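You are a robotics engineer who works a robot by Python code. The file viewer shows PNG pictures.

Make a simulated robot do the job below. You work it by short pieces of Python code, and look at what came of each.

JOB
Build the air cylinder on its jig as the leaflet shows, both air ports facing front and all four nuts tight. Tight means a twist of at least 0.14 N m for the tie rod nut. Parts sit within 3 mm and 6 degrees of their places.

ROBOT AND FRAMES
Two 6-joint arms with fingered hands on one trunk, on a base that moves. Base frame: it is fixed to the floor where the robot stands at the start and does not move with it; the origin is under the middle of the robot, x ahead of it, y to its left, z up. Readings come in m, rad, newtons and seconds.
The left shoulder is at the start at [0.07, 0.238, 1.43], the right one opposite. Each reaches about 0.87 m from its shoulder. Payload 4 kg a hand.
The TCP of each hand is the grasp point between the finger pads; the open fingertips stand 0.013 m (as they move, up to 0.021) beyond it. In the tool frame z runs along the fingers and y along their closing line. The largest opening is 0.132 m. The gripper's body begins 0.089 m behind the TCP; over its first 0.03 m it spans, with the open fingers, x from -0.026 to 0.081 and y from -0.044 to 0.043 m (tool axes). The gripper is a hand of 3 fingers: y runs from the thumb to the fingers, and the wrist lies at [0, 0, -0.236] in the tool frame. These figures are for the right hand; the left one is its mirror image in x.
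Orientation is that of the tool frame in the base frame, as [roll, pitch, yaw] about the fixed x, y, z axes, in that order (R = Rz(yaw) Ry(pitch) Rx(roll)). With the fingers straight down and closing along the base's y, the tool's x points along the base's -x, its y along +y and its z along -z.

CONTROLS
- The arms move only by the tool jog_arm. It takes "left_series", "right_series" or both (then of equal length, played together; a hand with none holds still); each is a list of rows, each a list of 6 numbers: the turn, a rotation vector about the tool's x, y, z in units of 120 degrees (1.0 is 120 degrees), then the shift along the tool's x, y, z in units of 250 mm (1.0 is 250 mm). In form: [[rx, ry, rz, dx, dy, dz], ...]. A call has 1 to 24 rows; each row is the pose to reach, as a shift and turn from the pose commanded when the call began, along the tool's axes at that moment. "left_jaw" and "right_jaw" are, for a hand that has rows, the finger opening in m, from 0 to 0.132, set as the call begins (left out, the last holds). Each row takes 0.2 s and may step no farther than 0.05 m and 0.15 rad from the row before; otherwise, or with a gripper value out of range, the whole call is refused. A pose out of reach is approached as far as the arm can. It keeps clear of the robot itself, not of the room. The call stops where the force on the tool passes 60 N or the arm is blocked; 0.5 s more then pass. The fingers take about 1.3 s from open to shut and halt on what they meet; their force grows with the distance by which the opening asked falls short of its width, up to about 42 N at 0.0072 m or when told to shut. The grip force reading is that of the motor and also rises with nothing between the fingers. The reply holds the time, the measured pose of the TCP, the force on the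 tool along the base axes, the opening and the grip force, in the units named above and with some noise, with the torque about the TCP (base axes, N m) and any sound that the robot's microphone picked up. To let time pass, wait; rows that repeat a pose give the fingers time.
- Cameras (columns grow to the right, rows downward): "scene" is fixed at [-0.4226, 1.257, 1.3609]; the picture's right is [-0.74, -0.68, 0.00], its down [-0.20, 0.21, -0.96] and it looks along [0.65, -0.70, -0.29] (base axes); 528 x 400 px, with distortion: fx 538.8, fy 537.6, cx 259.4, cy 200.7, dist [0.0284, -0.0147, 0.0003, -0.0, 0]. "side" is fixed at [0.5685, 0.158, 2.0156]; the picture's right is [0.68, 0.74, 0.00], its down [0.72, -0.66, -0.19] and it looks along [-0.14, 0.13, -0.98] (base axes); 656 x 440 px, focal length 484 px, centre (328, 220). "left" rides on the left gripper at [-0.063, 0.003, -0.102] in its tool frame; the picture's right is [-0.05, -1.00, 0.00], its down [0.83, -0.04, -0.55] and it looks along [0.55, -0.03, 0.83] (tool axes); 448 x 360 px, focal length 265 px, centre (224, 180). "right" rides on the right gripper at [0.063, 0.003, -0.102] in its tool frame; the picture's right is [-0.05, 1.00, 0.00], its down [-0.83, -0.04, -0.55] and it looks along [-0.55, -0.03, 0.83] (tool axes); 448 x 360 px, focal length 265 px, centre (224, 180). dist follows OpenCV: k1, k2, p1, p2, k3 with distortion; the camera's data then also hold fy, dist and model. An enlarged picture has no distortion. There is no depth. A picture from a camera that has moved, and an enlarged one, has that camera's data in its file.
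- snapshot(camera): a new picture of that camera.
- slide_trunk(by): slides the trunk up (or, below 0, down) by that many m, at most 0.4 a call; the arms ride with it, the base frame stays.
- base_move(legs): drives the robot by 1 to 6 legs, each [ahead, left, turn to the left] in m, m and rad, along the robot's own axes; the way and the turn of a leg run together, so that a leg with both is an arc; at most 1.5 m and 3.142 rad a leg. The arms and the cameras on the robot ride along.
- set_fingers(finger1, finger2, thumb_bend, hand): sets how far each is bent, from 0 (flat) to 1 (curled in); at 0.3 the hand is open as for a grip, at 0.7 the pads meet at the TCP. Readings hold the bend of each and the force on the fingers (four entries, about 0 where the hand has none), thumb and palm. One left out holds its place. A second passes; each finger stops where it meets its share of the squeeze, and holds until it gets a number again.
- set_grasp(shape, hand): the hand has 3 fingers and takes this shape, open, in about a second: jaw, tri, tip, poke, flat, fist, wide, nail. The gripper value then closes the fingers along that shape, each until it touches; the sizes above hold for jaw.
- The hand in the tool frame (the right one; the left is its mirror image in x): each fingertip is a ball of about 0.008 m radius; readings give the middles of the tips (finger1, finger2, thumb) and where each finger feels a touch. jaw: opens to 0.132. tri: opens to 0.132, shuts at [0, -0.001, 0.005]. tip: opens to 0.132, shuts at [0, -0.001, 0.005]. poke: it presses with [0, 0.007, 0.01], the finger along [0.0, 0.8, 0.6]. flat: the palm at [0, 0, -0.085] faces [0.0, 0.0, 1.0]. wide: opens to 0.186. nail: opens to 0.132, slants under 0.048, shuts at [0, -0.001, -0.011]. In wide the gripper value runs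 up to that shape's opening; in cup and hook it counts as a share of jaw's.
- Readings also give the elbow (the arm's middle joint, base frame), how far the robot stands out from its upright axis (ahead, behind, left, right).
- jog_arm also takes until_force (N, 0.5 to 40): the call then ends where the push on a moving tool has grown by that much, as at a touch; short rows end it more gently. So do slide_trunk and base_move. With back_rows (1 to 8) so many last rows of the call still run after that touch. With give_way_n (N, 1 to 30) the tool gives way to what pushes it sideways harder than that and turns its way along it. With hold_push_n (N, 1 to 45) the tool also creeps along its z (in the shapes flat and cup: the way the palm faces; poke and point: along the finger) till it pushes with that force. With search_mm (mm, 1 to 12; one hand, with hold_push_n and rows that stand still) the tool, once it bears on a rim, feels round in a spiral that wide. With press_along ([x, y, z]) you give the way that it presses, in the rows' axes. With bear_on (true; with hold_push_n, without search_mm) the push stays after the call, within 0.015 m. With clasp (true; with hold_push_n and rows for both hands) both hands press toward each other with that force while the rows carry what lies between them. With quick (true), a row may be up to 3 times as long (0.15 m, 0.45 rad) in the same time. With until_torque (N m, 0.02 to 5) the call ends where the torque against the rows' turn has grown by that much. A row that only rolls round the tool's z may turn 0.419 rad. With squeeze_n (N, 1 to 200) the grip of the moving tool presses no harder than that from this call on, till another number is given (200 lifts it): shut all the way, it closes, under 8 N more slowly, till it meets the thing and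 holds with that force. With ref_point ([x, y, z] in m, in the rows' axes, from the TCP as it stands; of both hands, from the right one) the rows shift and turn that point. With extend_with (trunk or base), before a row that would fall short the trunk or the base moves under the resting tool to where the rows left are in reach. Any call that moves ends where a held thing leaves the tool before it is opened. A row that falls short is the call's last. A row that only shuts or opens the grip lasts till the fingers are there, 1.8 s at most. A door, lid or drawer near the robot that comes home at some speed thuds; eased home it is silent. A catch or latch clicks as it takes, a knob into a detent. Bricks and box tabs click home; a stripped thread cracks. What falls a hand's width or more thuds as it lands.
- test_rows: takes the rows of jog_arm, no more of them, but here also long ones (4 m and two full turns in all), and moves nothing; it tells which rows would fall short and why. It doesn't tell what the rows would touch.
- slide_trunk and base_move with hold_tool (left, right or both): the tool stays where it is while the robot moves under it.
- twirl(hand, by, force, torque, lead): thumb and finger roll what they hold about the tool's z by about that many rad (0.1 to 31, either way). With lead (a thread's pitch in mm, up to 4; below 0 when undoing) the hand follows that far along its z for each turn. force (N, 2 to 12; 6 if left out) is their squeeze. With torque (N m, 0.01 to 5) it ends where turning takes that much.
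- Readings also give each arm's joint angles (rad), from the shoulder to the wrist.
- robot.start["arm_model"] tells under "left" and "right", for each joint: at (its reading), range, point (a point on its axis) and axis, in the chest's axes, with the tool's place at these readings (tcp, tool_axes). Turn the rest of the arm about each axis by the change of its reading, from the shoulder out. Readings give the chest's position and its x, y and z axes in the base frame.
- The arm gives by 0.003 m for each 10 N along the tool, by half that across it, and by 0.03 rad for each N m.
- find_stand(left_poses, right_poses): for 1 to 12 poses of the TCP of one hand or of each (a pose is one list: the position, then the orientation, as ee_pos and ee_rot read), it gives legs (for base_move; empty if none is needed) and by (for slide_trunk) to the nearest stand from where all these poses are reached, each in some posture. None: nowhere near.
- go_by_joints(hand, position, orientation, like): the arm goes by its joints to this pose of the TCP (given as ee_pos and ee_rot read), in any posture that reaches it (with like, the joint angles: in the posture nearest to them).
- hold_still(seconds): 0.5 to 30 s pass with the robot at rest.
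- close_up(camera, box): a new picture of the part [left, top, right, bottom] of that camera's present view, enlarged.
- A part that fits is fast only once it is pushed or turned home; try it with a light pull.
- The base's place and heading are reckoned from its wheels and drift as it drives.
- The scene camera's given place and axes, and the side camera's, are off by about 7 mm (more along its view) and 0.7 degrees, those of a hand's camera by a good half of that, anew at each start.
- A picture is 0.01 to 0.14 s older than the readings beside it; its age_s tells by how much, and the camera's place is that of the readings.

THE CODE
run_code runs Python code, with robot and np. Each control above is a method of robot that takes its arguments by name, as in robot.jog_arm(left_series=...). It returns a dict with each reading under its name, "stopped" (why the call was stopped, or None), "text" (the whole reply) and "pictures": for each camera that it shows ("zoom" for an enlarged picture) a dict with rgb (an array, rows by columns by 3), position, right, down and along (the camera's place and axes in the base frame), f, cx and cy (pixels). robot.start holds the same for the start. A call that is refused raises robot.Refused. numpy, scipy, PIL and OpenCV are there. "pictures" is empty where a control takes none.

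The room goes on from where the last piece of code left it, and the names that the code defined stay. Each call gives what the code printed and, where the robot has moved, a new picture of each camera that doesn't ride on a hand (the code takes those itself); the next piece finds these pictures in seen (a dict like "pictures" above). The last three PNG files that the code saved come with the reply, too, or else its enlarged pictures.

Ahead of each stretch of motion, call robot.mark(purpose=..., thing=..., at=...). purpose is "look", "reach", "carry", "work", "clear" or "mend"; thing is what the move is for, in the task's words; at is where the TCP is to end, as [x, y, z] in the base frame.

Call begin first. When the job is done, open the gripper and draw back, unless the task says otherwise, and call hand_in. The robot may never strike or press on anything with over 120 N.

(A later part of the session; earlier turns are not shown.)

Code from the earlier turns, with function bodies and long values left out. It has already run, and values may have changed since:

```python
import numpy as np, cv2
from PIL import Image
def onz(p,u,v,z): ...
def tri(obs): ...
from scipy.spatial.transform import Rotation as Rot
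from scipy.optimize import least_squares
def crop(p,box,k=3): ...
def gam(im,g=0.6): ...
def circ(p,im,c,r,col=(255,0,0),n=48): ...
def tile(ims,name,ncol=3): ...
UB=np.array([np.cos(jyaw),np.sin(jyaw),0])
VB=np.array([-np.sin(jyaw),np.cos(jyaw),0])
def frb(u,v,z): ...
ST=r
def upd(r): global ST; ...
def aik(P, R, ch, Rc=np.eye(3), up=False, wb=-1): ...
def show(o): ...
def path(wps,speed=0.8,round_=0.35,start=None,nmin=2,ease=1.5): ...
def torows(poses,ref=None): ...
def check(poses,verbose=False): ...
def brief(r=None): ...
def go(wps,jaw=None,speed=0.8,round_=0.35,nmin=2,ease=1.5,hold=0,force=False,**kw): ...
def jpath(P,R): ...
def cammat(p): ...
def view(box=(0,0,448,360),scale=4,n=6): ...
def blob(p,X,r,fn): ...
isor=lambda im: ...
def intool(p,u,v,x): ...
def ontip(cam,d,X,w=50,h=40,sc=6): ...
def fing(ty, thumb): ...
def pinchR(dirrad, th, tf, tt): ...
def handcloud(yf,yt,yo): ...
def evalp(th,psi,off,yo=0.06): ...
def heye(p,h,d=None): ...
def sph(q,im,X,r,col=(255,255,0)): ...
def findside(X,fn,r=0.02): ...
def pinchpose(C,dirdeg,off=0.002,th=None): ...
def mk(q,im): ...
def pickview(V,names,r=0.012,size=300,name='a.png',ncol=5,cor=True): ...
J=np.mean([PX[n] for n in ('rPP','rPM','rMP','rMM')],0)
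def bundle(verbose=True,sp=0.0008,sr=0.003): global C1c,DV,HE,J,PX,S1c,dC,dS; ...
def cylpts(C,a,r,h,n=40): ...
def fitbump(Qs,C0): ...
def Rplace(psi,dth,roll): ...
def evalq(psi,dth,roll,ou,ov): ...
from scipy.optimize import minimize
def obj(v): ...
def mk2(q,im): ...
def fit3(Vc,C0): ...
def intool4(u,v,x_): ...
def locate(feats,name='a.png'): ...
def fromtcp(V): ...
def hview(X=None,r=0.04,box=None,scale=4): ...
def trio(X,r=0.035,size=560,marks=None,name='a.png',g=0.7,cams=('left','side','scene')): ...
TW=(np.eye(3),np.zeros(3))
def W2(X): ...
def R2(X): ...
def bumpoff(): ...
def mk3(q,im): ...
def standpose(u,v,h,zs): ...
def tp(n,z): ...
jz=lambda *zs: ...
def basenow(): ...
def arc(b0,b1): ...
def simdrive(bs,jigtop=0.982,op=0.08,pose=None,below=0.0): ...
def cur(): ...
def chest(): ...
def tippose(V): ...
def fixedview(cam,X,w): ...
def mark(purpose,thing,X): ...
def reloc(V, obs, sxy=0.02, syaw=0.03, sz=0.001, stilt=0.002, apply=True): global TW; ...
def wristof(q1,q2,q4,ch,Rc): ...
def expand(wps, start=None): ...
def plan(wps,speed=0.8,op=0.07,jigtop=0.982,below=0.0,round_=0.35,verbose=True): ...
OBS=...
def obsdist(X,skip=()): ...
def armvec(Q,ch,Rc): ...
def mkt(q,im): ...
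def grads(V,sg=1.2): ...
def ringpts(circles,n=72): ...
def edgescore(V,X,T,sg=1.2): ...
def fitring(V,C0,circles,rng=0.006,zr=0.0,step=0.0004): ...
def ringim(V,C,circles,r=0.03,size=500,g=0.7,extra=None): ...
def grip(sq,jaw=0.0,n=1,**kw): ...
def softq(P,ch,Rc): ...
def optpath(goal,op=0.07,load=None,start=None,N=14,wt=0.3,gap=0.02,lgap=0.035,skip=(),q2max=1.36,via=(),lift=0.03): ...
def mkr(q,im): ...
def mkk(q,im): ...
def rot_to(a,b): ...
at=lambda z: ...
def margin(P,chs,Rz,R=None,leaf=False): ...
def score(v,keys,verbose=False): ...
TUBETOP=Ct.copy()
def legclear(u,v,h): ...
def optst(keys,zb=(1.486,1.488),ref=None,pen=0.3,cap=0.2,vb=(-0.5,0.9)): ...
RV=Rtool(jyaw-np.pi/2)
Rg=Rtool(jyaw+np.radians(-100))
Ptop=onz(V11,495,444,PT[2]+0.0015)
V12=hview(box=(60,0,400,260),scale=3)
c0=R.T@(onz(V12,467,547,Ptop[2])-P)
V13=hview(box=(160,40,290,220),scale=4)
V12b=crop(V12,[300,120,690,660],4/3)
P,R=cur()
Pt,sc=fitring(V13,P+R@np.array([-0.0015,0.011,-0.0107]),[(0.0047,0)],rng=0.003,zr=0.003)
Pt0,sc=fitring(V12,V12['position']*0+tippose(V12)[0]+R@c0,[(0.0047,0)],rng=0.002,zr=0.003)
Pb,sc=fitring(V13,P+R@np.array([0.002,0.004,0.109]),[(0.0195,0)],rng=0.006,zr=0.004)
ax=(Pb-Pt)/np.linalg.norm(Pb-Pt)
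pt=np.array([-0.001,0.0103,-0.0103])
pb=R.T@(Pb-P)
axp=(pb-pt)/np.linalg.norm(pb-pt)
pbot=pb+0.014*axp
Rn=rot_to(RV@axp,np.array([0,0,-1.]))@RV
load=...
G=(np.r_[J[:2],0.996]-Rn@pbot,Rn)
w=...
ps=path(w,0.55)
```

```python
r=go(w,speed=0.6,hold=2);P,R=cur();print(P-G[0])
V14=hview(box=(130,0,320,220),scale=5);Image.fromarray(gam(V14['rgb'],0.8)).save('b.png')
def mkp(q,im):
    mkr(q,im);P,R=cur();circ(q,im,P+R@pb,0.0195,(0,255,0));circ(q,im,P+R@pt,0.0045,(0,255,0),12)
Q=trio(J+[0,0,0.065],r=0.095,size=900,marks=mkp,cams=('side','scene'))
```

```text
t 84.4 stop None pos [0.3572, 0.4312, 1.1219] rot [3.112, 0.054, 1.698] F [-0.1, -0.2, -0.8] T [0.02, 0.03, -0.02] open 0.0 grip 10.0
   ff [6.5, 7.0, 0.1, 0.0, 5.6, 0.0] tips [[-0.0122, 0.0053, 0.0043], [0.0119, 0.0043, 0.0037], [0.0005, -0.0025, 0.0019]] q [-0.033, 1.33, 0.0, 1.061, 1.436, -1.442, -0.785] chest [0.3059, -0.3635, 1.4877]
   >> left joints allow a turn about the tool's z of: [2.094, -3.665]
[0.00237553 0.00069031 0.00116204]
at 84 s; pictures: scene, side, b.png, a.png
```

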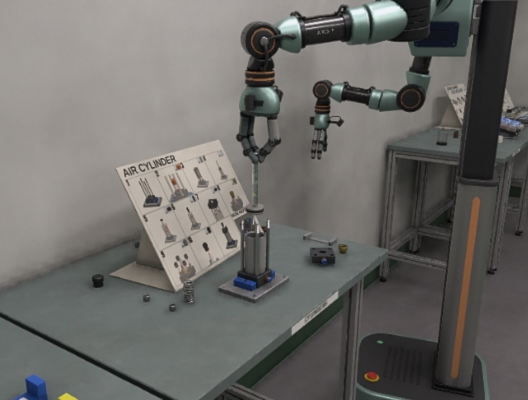

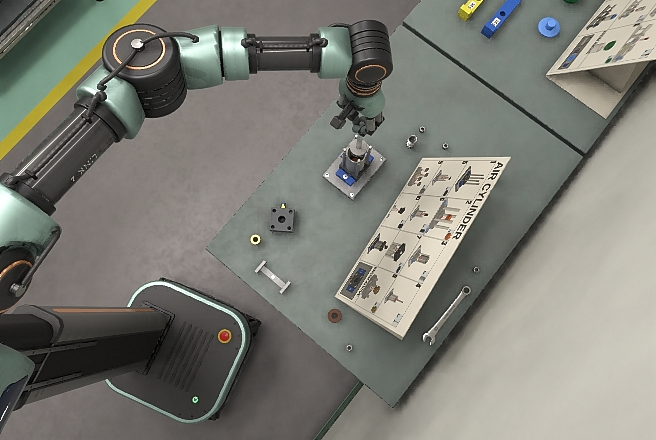

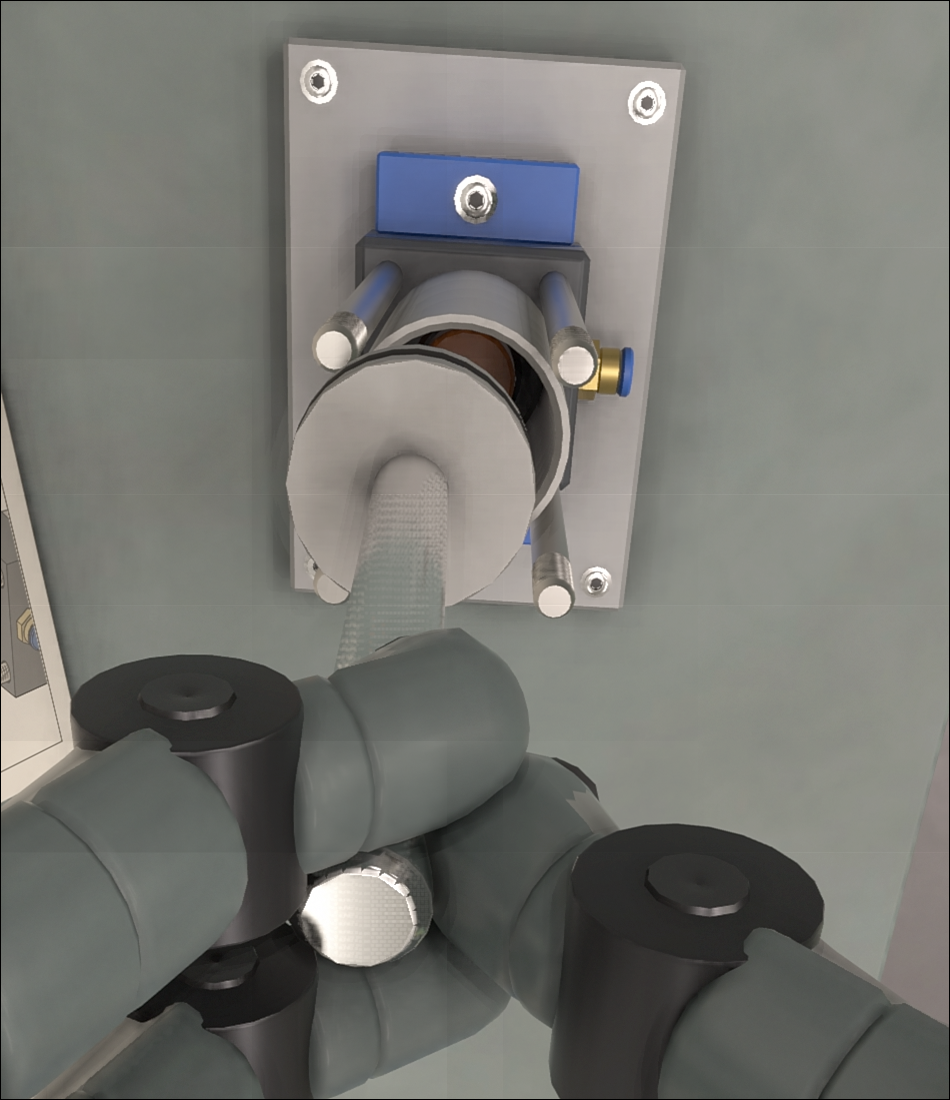

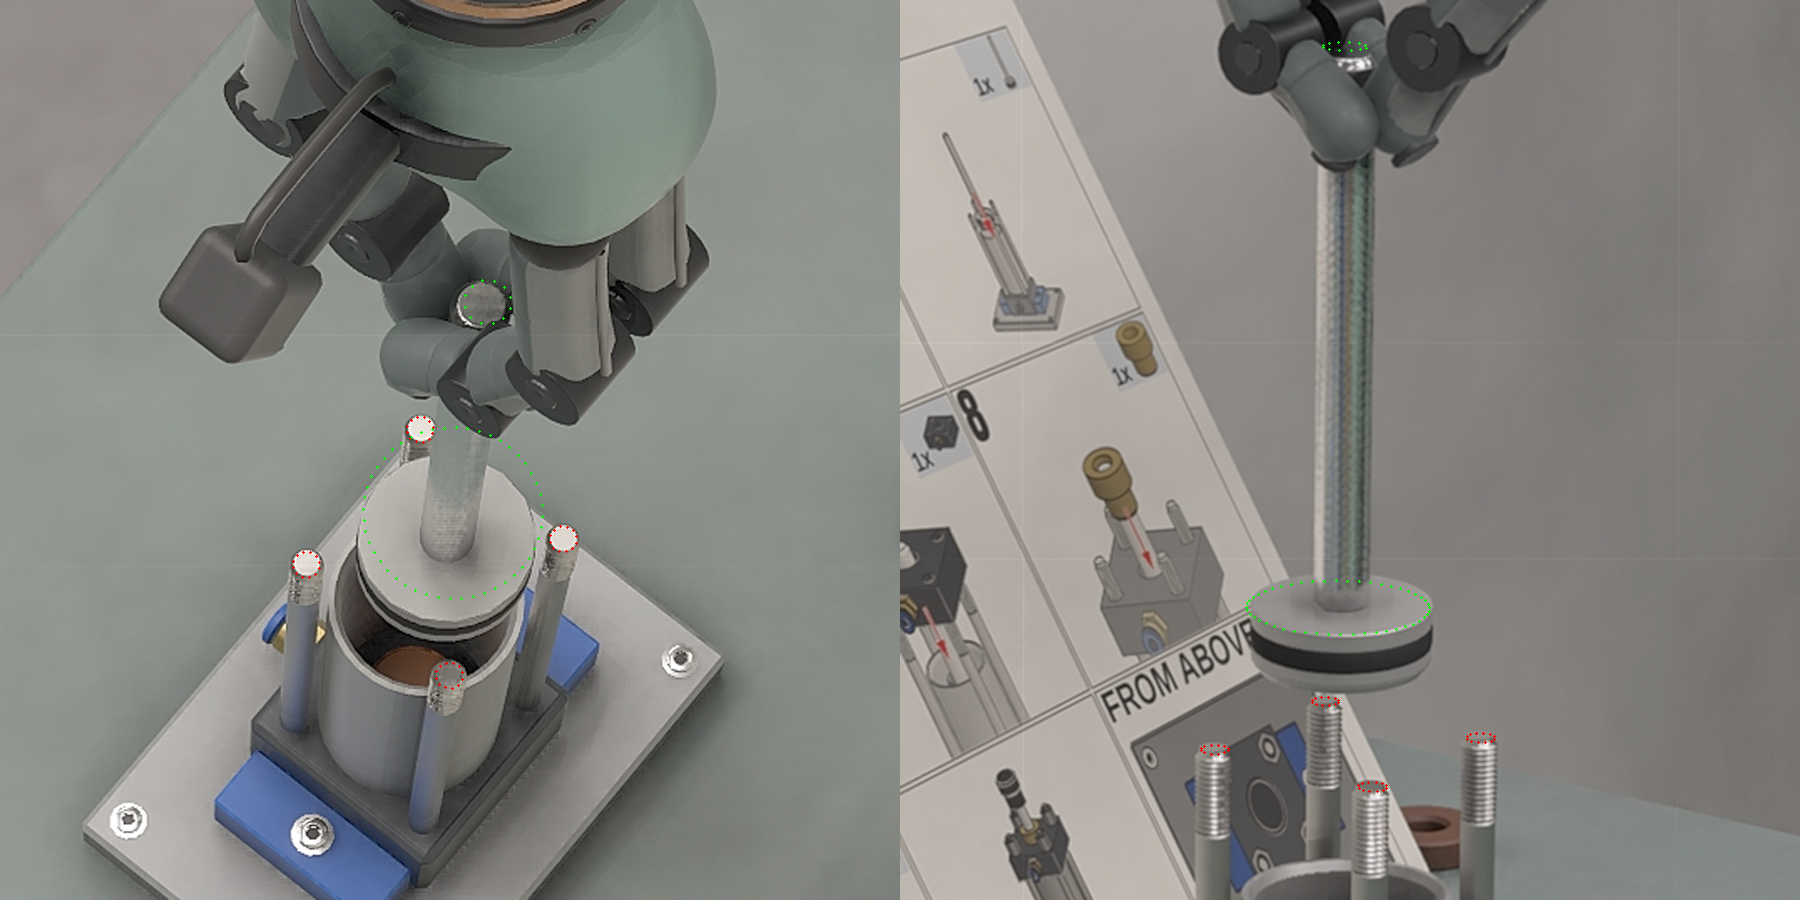

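```python
V14c=reloc(V14,[('B',318,81),('C',646,103),('D',596,583),('F',476,200),('rPM',333,350),('rMM',576,367),('rMP',554,601)],sxy=0.005,syaw=0.006,sz=0.003,stilt=0.003)
def fitmulti(Vs,C0,circles,rng=0.006):
    X,T=ringpts(circles);g=np.arange(-rng,rng+1e-9,0.0006);D=np.array([[a,b,c] for a in g for b in g for c in g])
    sc=sum(np.concatenate([edgescore(V,C0+D[i:i+2000,None]+X[None],T[None],2.5) for i in range(0,len(D),2000)]) for V in Vs);d=D[sc.argmax()]
    o=minimize(lambda v:-sum(edgescore(V,C0+v/1000+X,T,1.6) for V in Vs),d*1000,method='Nelder-Mead',options=dict(xatol=0.01,fatol=1e-5,initial_simplex=d*1000+np.r_[np.zeros((1,3)),np.eye(3)*0.3]))
    return C0+o.x/1000,[round(float(edgescore(V,C0+o.x/1000+X,T,1.6)),2) for V in Vs]
uvz=lambda o:np.round([o@UB*1000,o@VB*1000,o[2]*1000],1)
P,R=cur()
Pb,sc=fitmulti([V14c,Q[0],Q[1]],P+R@pb,[(0.0195,0)]);print(uvz(Pb-TUBETOP),sc,R.T@(Pb-P))
Pt,e=tri([(Q[0],481,302),(Q[1],452,58),(V14c,359,917)]);print(uvz(Pt-TUBETOP),e,R.T@(Pt-P))
tile([ringim(V,Pb,[(0.0195,0)],0.035) for V in (V14c,Q[0],Q[1])],'a.png')
```

```text
reloc [-0.001, -0.0026, -0.0006, 0.0005, 0.0006, 0.0033] sd [0.0003, 0.0004, 0.0008, 0.0015, 0.0015, 0.0025] res [[0.1, -0.4], [0.4, -0.0], [0.2, 0.5], [-0.5, 0.3], [0.5, 0.9], [-0.9, -1.0], [0.4, -0.2]]
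[ 6.  -3.7 57.8] [0.59, 0.55, 0.54] [0.00380781 0.01080011 0.11641758]
[  1.8   0.2 182.2] [0.0005709269923161239, 0.0002953166057097107, 0.0005645277112364043] [ 0.00099396  0.01036868 -0.00804455]
at 84 s; pictures: a.png
```

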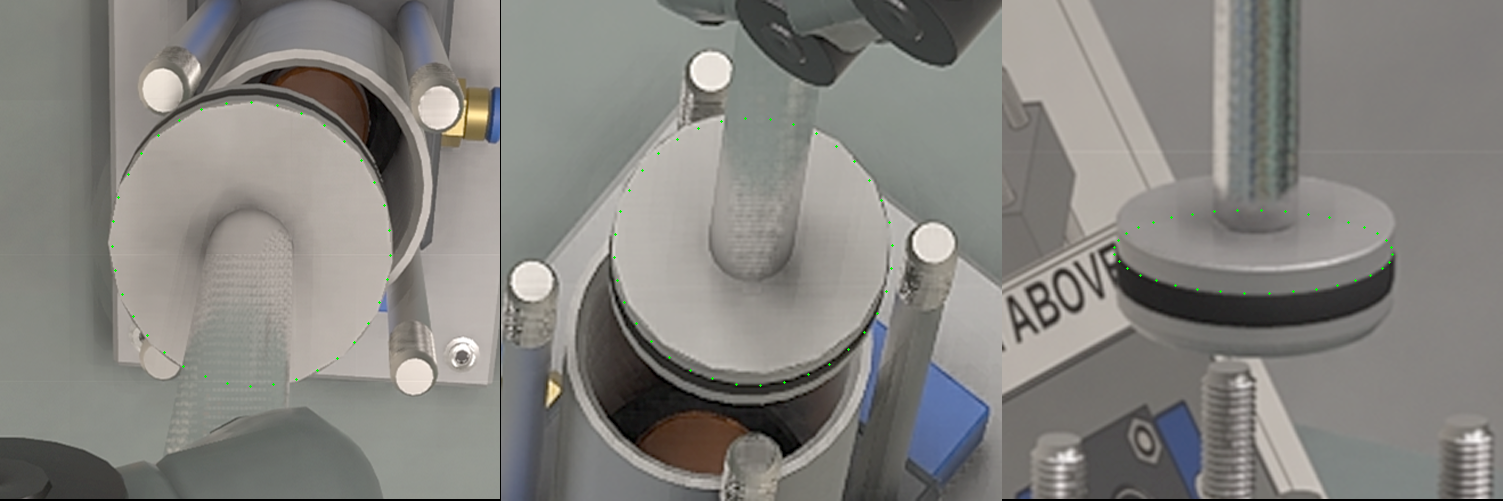

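```python
Pb,sc=fitmulti([V14c,Q[0],Q[1]],Pb+[0,0,0.004],[(0.0193,0)],rng=0.0015);print(uvz(Pb-TUBETOP),sc)
P,R=cur();pt=R.T@(Pt-P);pb=R.T@(Pb-P);axp=(pb-pt)/np.linalg.norm(pb-pt);pbot=pb+0.014*axp;print(np.linalg.norm(pb-pt))
Rn=rot_to(R@axp,np.array([0,0,-1.]))@R
at=lambda z:(np.r_[TUBETOP[:2],z]-Rn@pbot,Rn)
r=go([at(0.988),at(TUBETOP[2]+0.007)],speed=0.2,round_=0.1,hold=2)
P,R=cur();print(P-at(TUBETOP[2]+0.007)[0])
V15=hview(box=(130,0,320,220),scale=5);Q=trio(J+[0,0,0.035],r=0.095,size=900,marks=mkp,cams=('side','scene'))
Image.fromarray(gam(V15['rgb'],0.8)).save('b.png')
```

```text
[ 5.9 -4.5 60.9] [0.61, 0.55, 0.38]
0.12141014066530474
t 86.5 stop None pos [0.3518, 0.4284, 1.0803] rot [-3.141, 0.022, 1.698] F [0.3, 0.2, -1.1] T [-0.02, 0.01, -0.02] open 0.0 grip 10.2
   ff [6.6, 7.1, 0.0, 0.0, 5.6, 0.0] tips [[-0.0122, 0.0053, 0.0043], [0.0119, 0.0043, 0.0037], [0.0005, -0.0025, 0.0019]] q [0.0, 1.23, 0.0, 1.035, 1.288, -1.412, -0.789] chest [0.3057, -0.3635, 1.4877]
   >> left joints allow a turn about the tool's z of: [2.094, -3.665]
[-0.00325186 -0.00272416 -0.00214609]
at 86 s; pictures: scene, side, a.png, b.png
```

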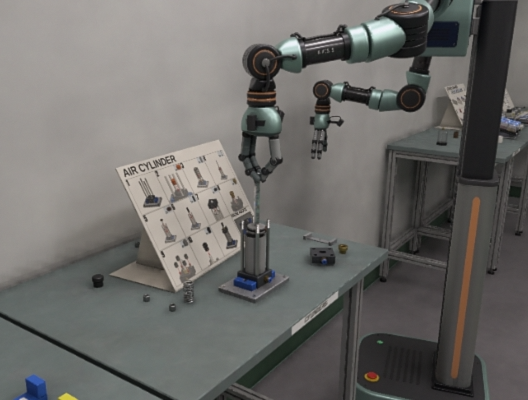

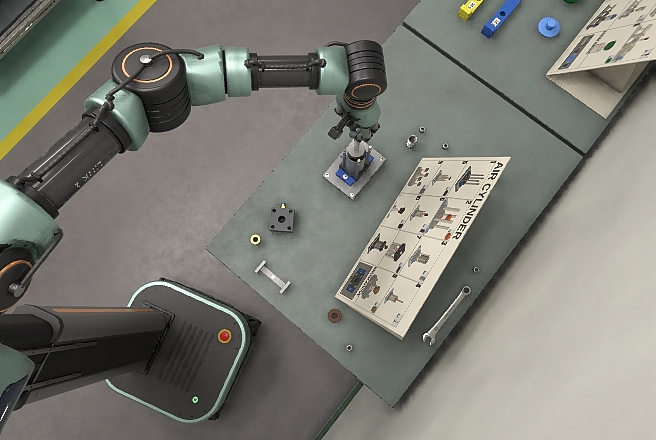

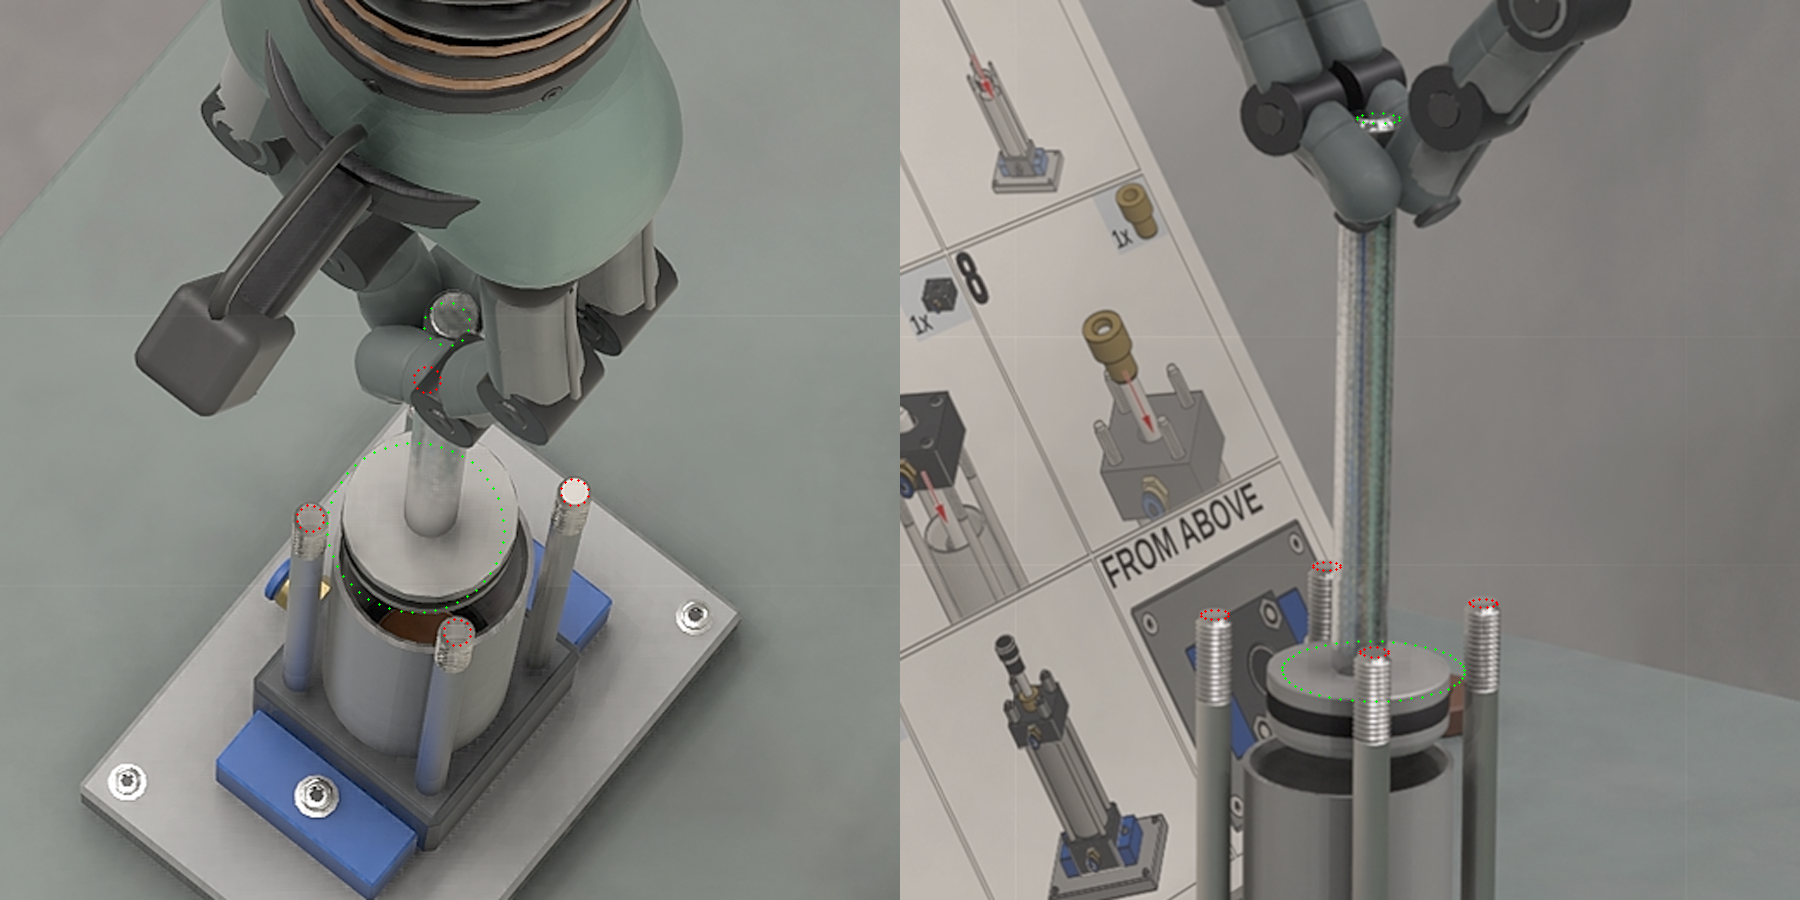

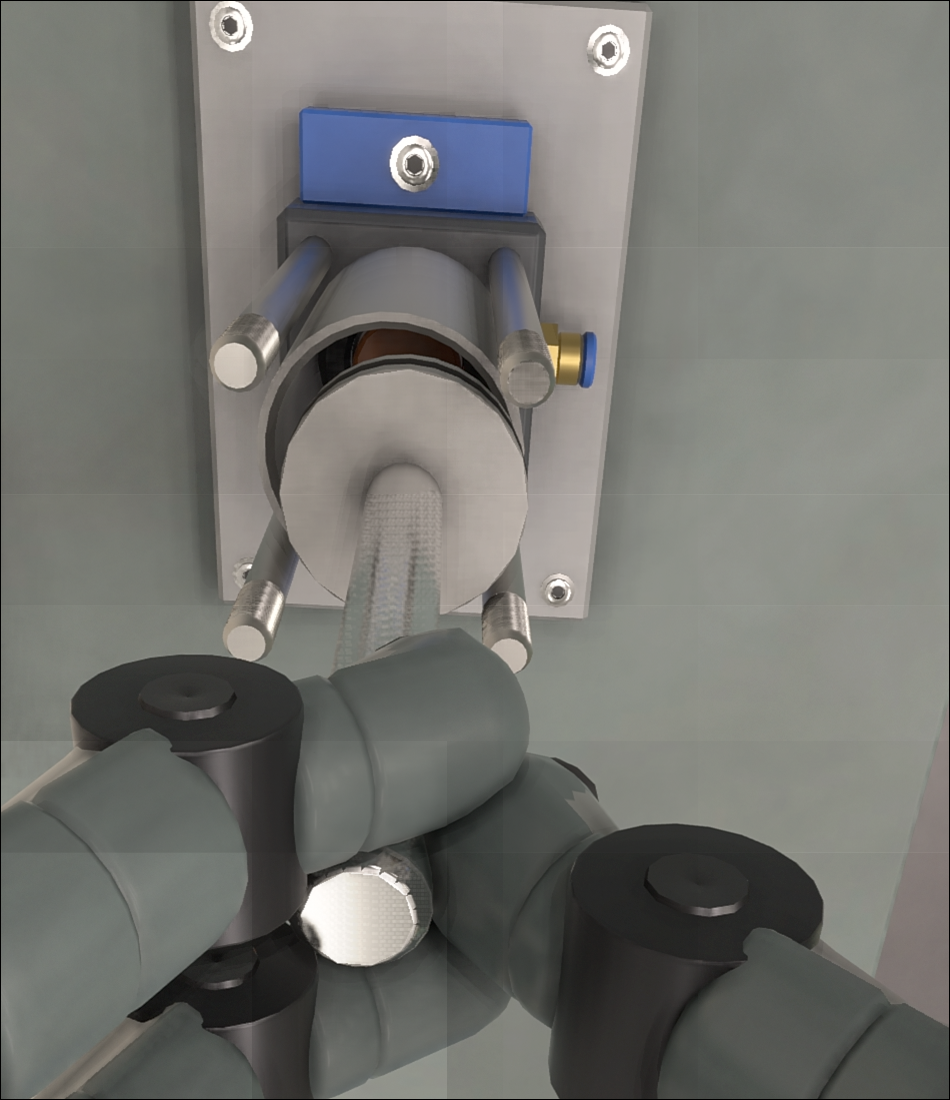

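```python
import re,json
def cmdpose():
    rng=np.random.default_rng(3);obs=[];rws=[]
    for k in range(7):
        rv=np.array([[0,0,0],[0,0,1.5],[0,0,-1.5],[0.6,0,0],[0,0.6,0],[-0.6,0,0],[0,-0.6,0]][k],float);sh=rng.uniform(-0.004,0.004,3)
        if k>=5: sh+=np.array([[0.3,0,0],[0,0.3,0]][k-5])
        if k==0: sh+=[0,0,-0.3]
        t=robot.test_rows(left_series=[[float(v) for v in np.r_[rv/np.radians(120),sh/0.25]]])['text']
        obs.append(json.loads(re.search(r'base frame\): (\[\[.*\]\])',t).group(1)));rws.append((Rot.from_rotvec(rv).as_matrix(),sh))
    P0=np.array(ST['left_ee_pos']);R0=Rot.from_euler('xyz',ST['left_ee_rot']).as_matrix();T0=np.array(ST['left_fingertips'])
    def f(x):
        R=Rot.from_rotvec(x[3:6]).as_matrix()@R0;T=T0+x[6:].reshape(3,3)
        return np.r_[np.concatenate([(P0+x[:3]+(T@Rr.T+sh)@R.T-o).ravel() for (Rr,sh),o in zip(rws,obs)])/0.0003,x[6:]/0.001]
    s=least_squares(f,np.zeros(15),x_scale=0.001)
    print('cmd-meas mm',(TW[0]@s.x[:3]*1000).round(1),'mrad',(TW[0]@s.x[3:6]*1000).round(1),'rms',np.sqrt((s.fun**2).mean()).round(2))
    return W2(P0+s.x[:3]),TW[0]@Rot.from_rotvec(s.x[3:6]).as_matrix()@R0
CP=cmdpose()
V15c=reloc(V15,[('B',230,26),('C',609,50),('D',558,591),('F',414,164),('rPM',235,366),('rMM',528,384),('rPP',245,643)],sxy=0.005,syaw=0.006,sz=0.003,stilt=0.003)
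P,R=cur()
Pb,sc=fitmulti([V15c,Q[0],Q[1]],P+R@pb,[(0.0193,0)],rng=0.0024);print(uvz(Pb-TUBETOP),sc,R.T@(Pb-P))
Pt,e=tri([(Q[0],453,313),(Q[1],476,118),(V15c,359,917)]);print(uvz(Pt-TUBETOP),e,R.T@(Pt-P))
tile([ringim(V,Pb,[(0.0193,0)],0.035,extra=lambda q,im:circ(q,im,TUBETOP,0.0225,(255,0,0))) for V in (V15c,Q[0],Q[1])],'a.png')
```

```text
cmd-meas mm [-1.1  1.5  0.8] mrad [ 6.1 -0.1 -0.1] rms 0.84
reloc [-0.0006, 0.0024, -0.0005, 0.0033, 0.0008, 0.0006] sd [0.0002, 0.0003, 0.0006, 0.0014, 0.0014, 0.0022] res [[0.4, -1.3], [-0.8, 0.6], [0.3, 1.1], [0.2, 0.9], [-0.1, 0.3], [-0.6, -1.3], [0.8, 0.3]]
[-2.5  1.1 20.2] [0.64, 0.64, 0.5] [0.00445841 0.01183431 0.11202718]
[ -3.9  -0.3 140.8] [0.00042983578268698157, 0.00042626641307270035, 0.00040916425289900984] [ 0.00045744  0.01040792 -0.00853778]
at 86 s; pictures: scene, side, a.png
```

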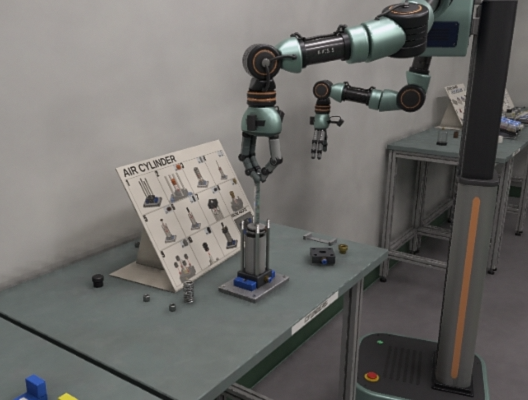

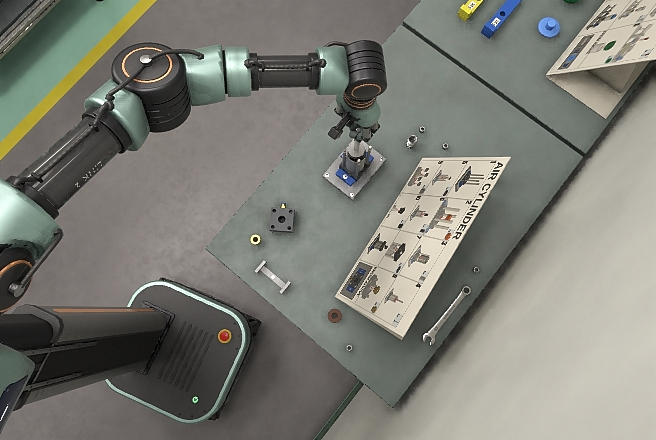

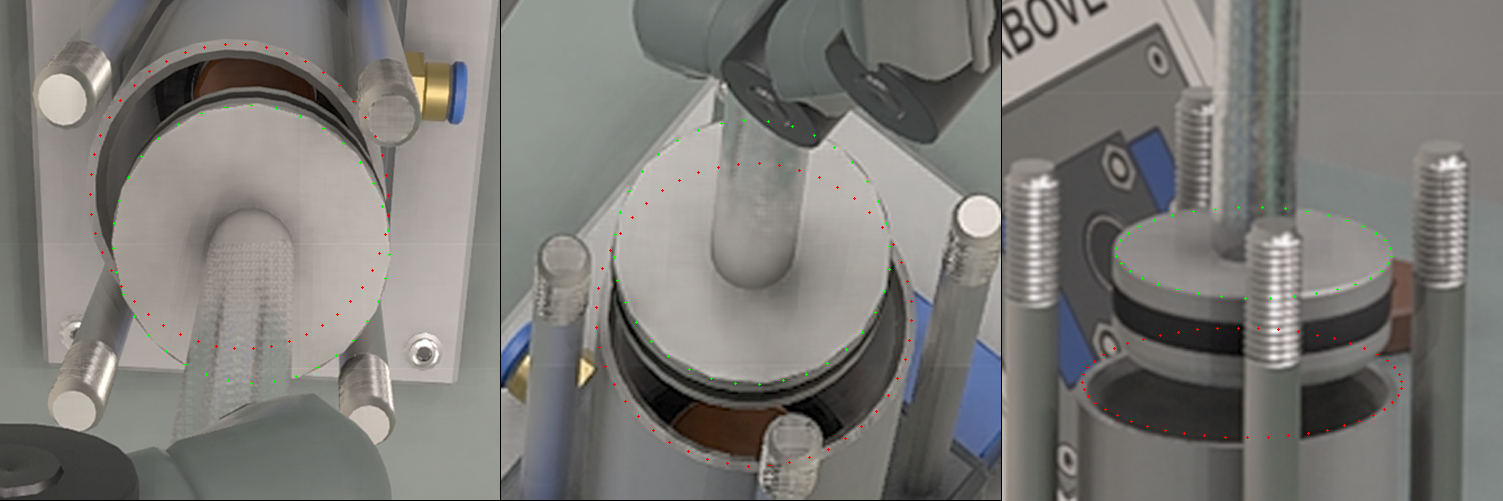

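```python
P,R=cur();P0=P+0.0025*UB-0.0009*VB
r=go([(P0+[0,0,-0.001],R),(P0+[0,0,-0.030],R)],speed=0.06,round_=0,ease=0,until_force=5)
print(cur()[0]-P);CP=cmdpose()
Q=trio(J+[0,0,0.02],r=0.08,size=600,cams=('left','side','scene'))
```

```text
t 89.8 stop None pos [0.3532, 0.4284, 1.0516] rot [-3.141, 0.022, 1.698] F [0.5, -0.2, -1.8] T [0.0, 0.0, 0.02] open 0.0 grip 9.6
   ff [6.8, 7.1, 0.1, 0.0, 5.5, 0.1] tips [[-0.0122, 0.0053, 0.0043], [0.0119, 0.0043, 0.0037], [0.0005, -0.0025, 0.0019]] q [0.066, 1.143, 0.0, 0.97, 1.189, -1.405, -0.829] chest [0.3059, -0.3635, 1.4877]
   >> left joints allow a turn about the tool's z of: [2.094, -3.84]
[ 0.00139975  0.00002637 -0.0287    ]
cmd-meas mm [ 0.1  0.9 -0.2] mrad [ 6.4 -0.9  2. ] rms 0.77
at 90 s; pictures: scene, side, a.png
```

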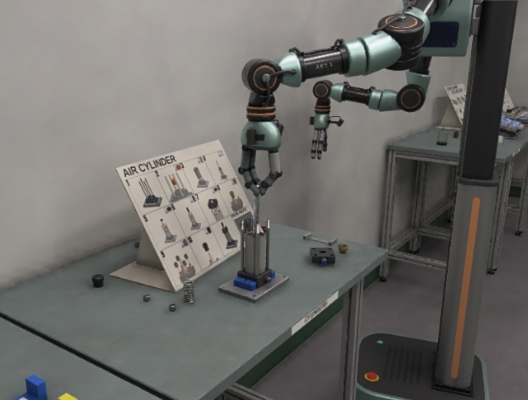

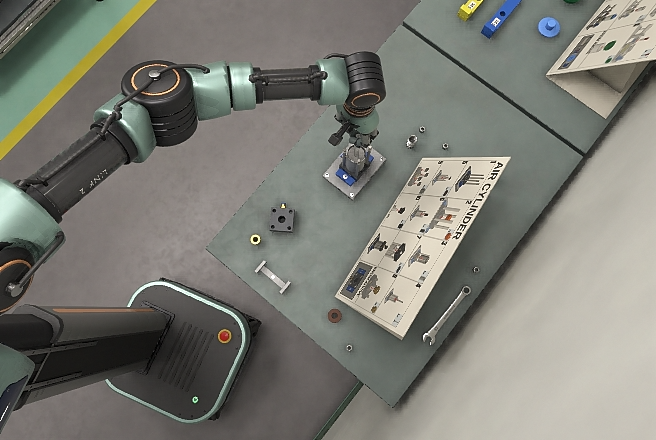

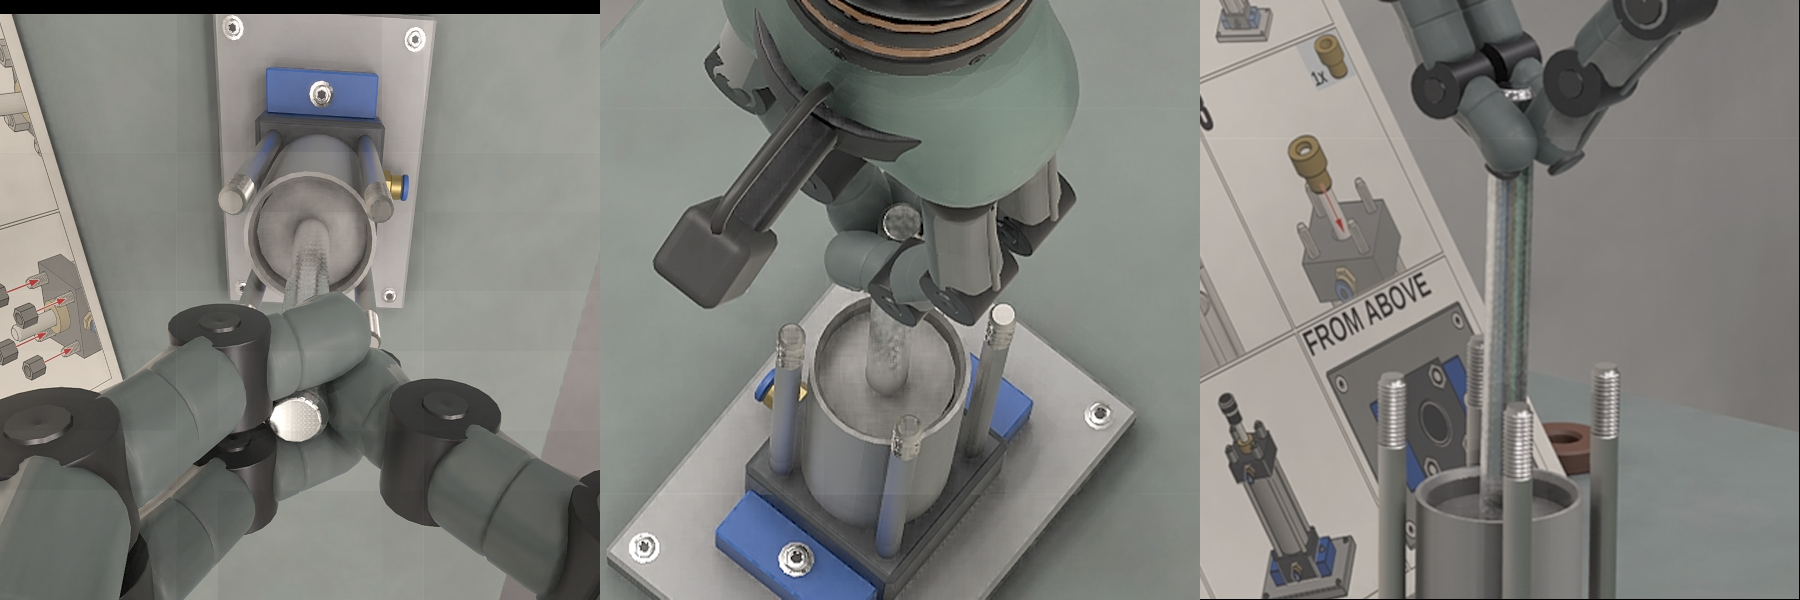

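```python
P,R=cur();P0=P+0.001*UB
r=go([(P0+[0,0,-0.058],R)],speed=0.1,round_=0,ease=0,until_force=4)
print(cur()[0]-P)
Q=trio(J+[0,0,0.0],r=0.07,size=600,cams=('left','side','scene'))
```

```text
t 93.0 stop stopped in row 13 (left hand): the force on the tool changed by as much as was asked; the commanded pose now lies on the row's line, as far along as the tool got pos [0.3539, 0.4308, 0.9969] rot [3.14, 0.023, 1.698] F [-1.1, 0.0, 0.1] T [-0.01, 0.0, 0.04] open 0.0 grip 9.9
   ff [7.2, 7.8, 0.0, 0.0, 5.8, 0.0] tips [[-0.0122, 0.0053, 0.0043], [0.0119, 0.0043, 0.0037], [0.0005, -0.0025, 0.0019]] q [0.211, 1.0, 0.0, 0.775, 1.019, -1.354, -0.946] chest [0.3057, -0.3623, 1.4878]
   >> left joints allow a turn about the tool's z of: [1.92, -3.84] | stopped in row 13 (left hand): the force on the tool changed by as much as was asked; the commanded pose now lies on the row's line, as far along as the tool got
[ 0.00065467  0.00241276 -0.0547    ]
at 93 s; pictures: scene, side, a.png
```

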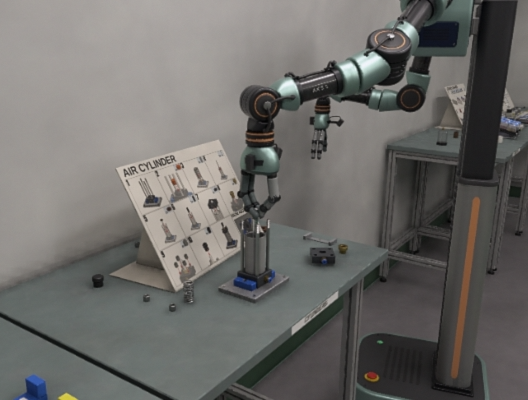

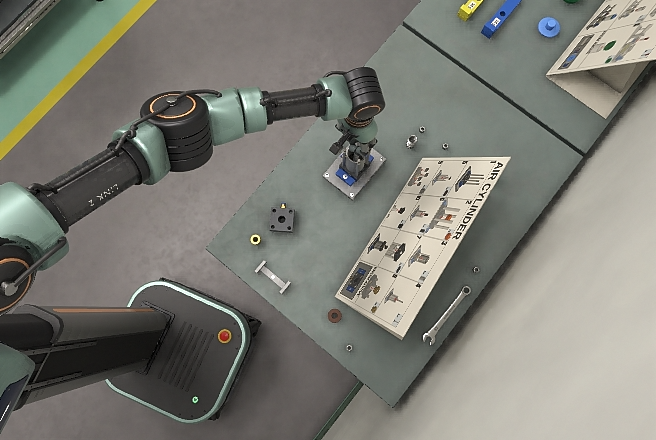

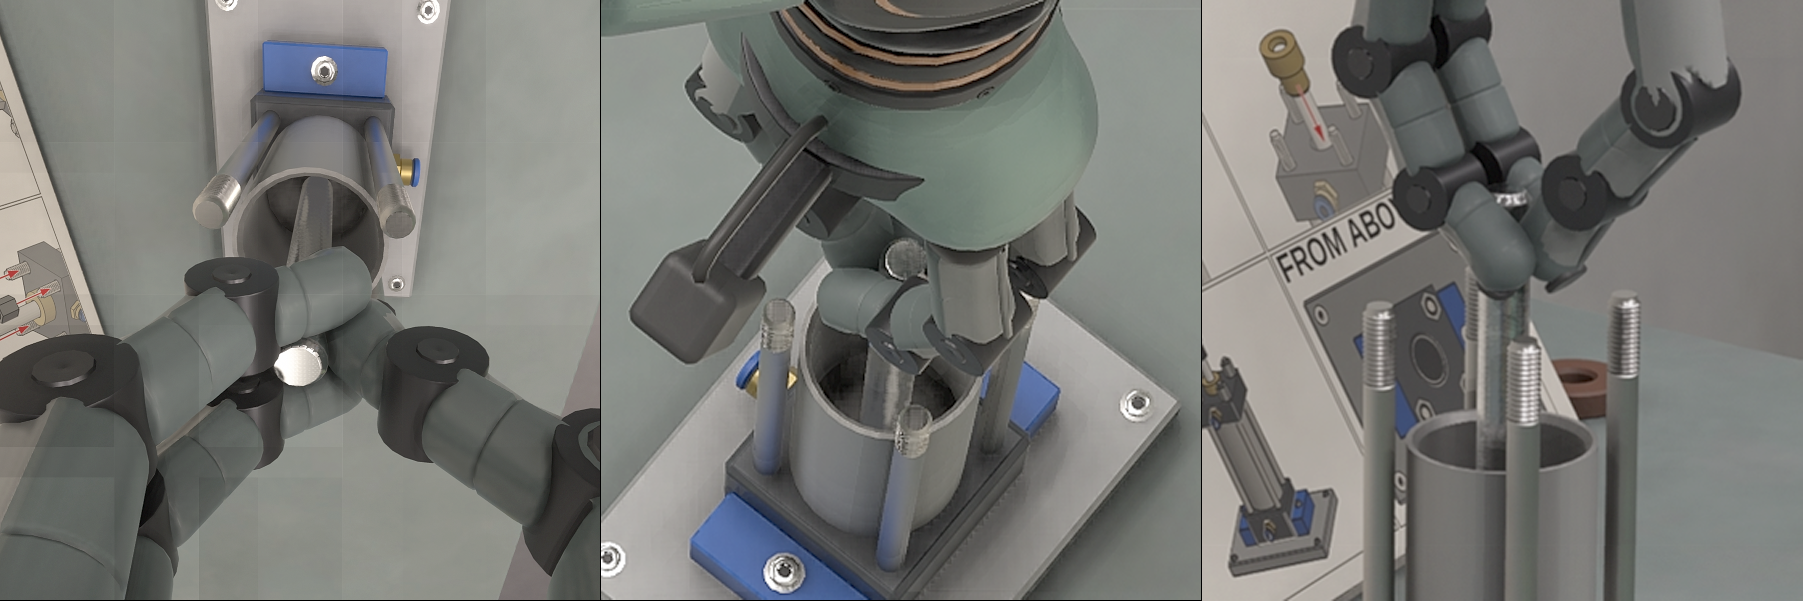

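```python
P,R=cur();mark('clear','piston',P+[0,0,0.04])
r=go([(P-0.004*R[:,1],R)],speed=0.05,ease=0)
r=upd(robot.set_fingers(finger2=0.5,thumb_bend=0.55,hand='left'));brief();print(r['left_bend'])
Q=trio(J+[0,0,0.0],r=0.07,size=600,cams=('left','side','scene'))
```

```text
t 94.0 stop None pos [0.3496, 0.4298, 0.9996] rot [-3.138, 0.02, 1.698] F [0.5, 0.8, -0.1] T [-0.04, 0.01, -0.01] open 0.0 grip 10.3
   ff [7.2, 7.8, 0.0, 0.0, 5.7, 0.0] tips [[-0.0122, 0.0053, 0.0043], [0.0119, 0.0043, 0.0037], [0.0005, -0.0025, 0.0019]] q [0.187, 1.012, 0.0, 0.785, 1.042, -1.347, -0.944] chest [0.3061, -0.3632, 1.4875]
   >> left joints allow a turn about the tool's z of: [1.92, -3.84]
t 95.2 stop None pos [0.35, 0.43, 0.9995] rot [-3.138, 0.02, 1.698] F [0.6, -0.1, -0.4] T [0.03, 0.01, -0.03] open 0.0127 grip 6.1
   ff [6.2, 6.3, 0.1, 0.0, 0.0, 0.1] tips [[-0.0119, 0.0062, 0.0045], [0.0119, 0.0134, 0.0033], [0.0001, -0.0196, 0.0035]] q [0.192, 1.011, 0.0, 0.784, 1.038, -1.347, -0.946] chest [0.306, -0.363, 1.4875]
[0.71, 0.68, 0.63]
at 95 s; pictures: scene, side, a.png
```

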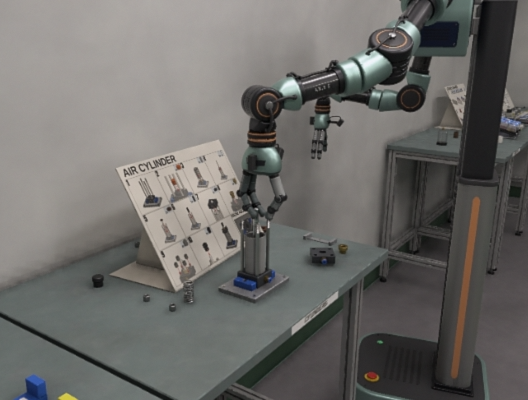

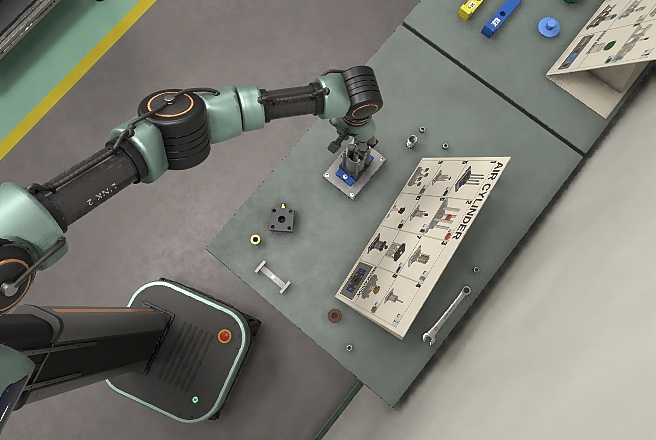

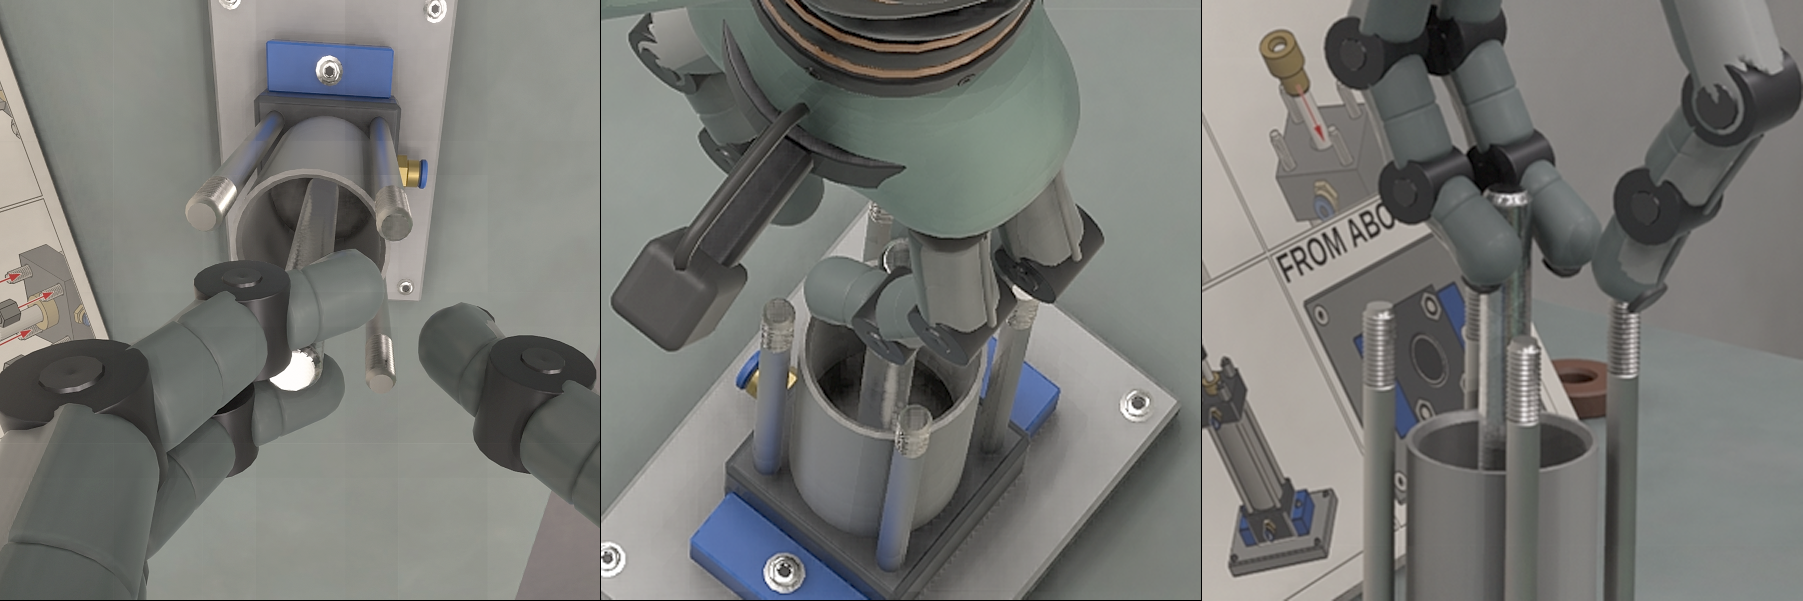

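```python
P,R=cur()
r=go([(P-0.006*R[:,1],R)],speed=0.025,ease=0,hold=1);print(r['left_bend'])
Q=trio(J+[0,0,0.0],r=0.07,size=600,cams=('left','side','scene'))
```

```text
t 96.6 stop None pos [0.3446, 0.4281, 0.9969] rot [-3.138, 0.02, 1.698] F [-0.1, 0.5, -1.2] T [0.04, 0.03, 0.02] open 0.0128 grip 6.6
   ff [6.2, 6.4, 0.0, 0.1, 0.0, 0.1] tips [[-0.0119, 0.0062, 0.0045], [0.0119, 0.0134, 0.0033], [0.0001, -0.0196, 0.0035]] q [0.162, 1.023, 0.0, 0.799, 1.063, -1.34, -0.939] chest [0.306, -0.363, 1.4875]
   >> left joints allow a turn about the tool's z of: [1.92, -3.84]
[0.71, 0.68, 0.63]
at 97 s; pictures: scene, side, a.png
```

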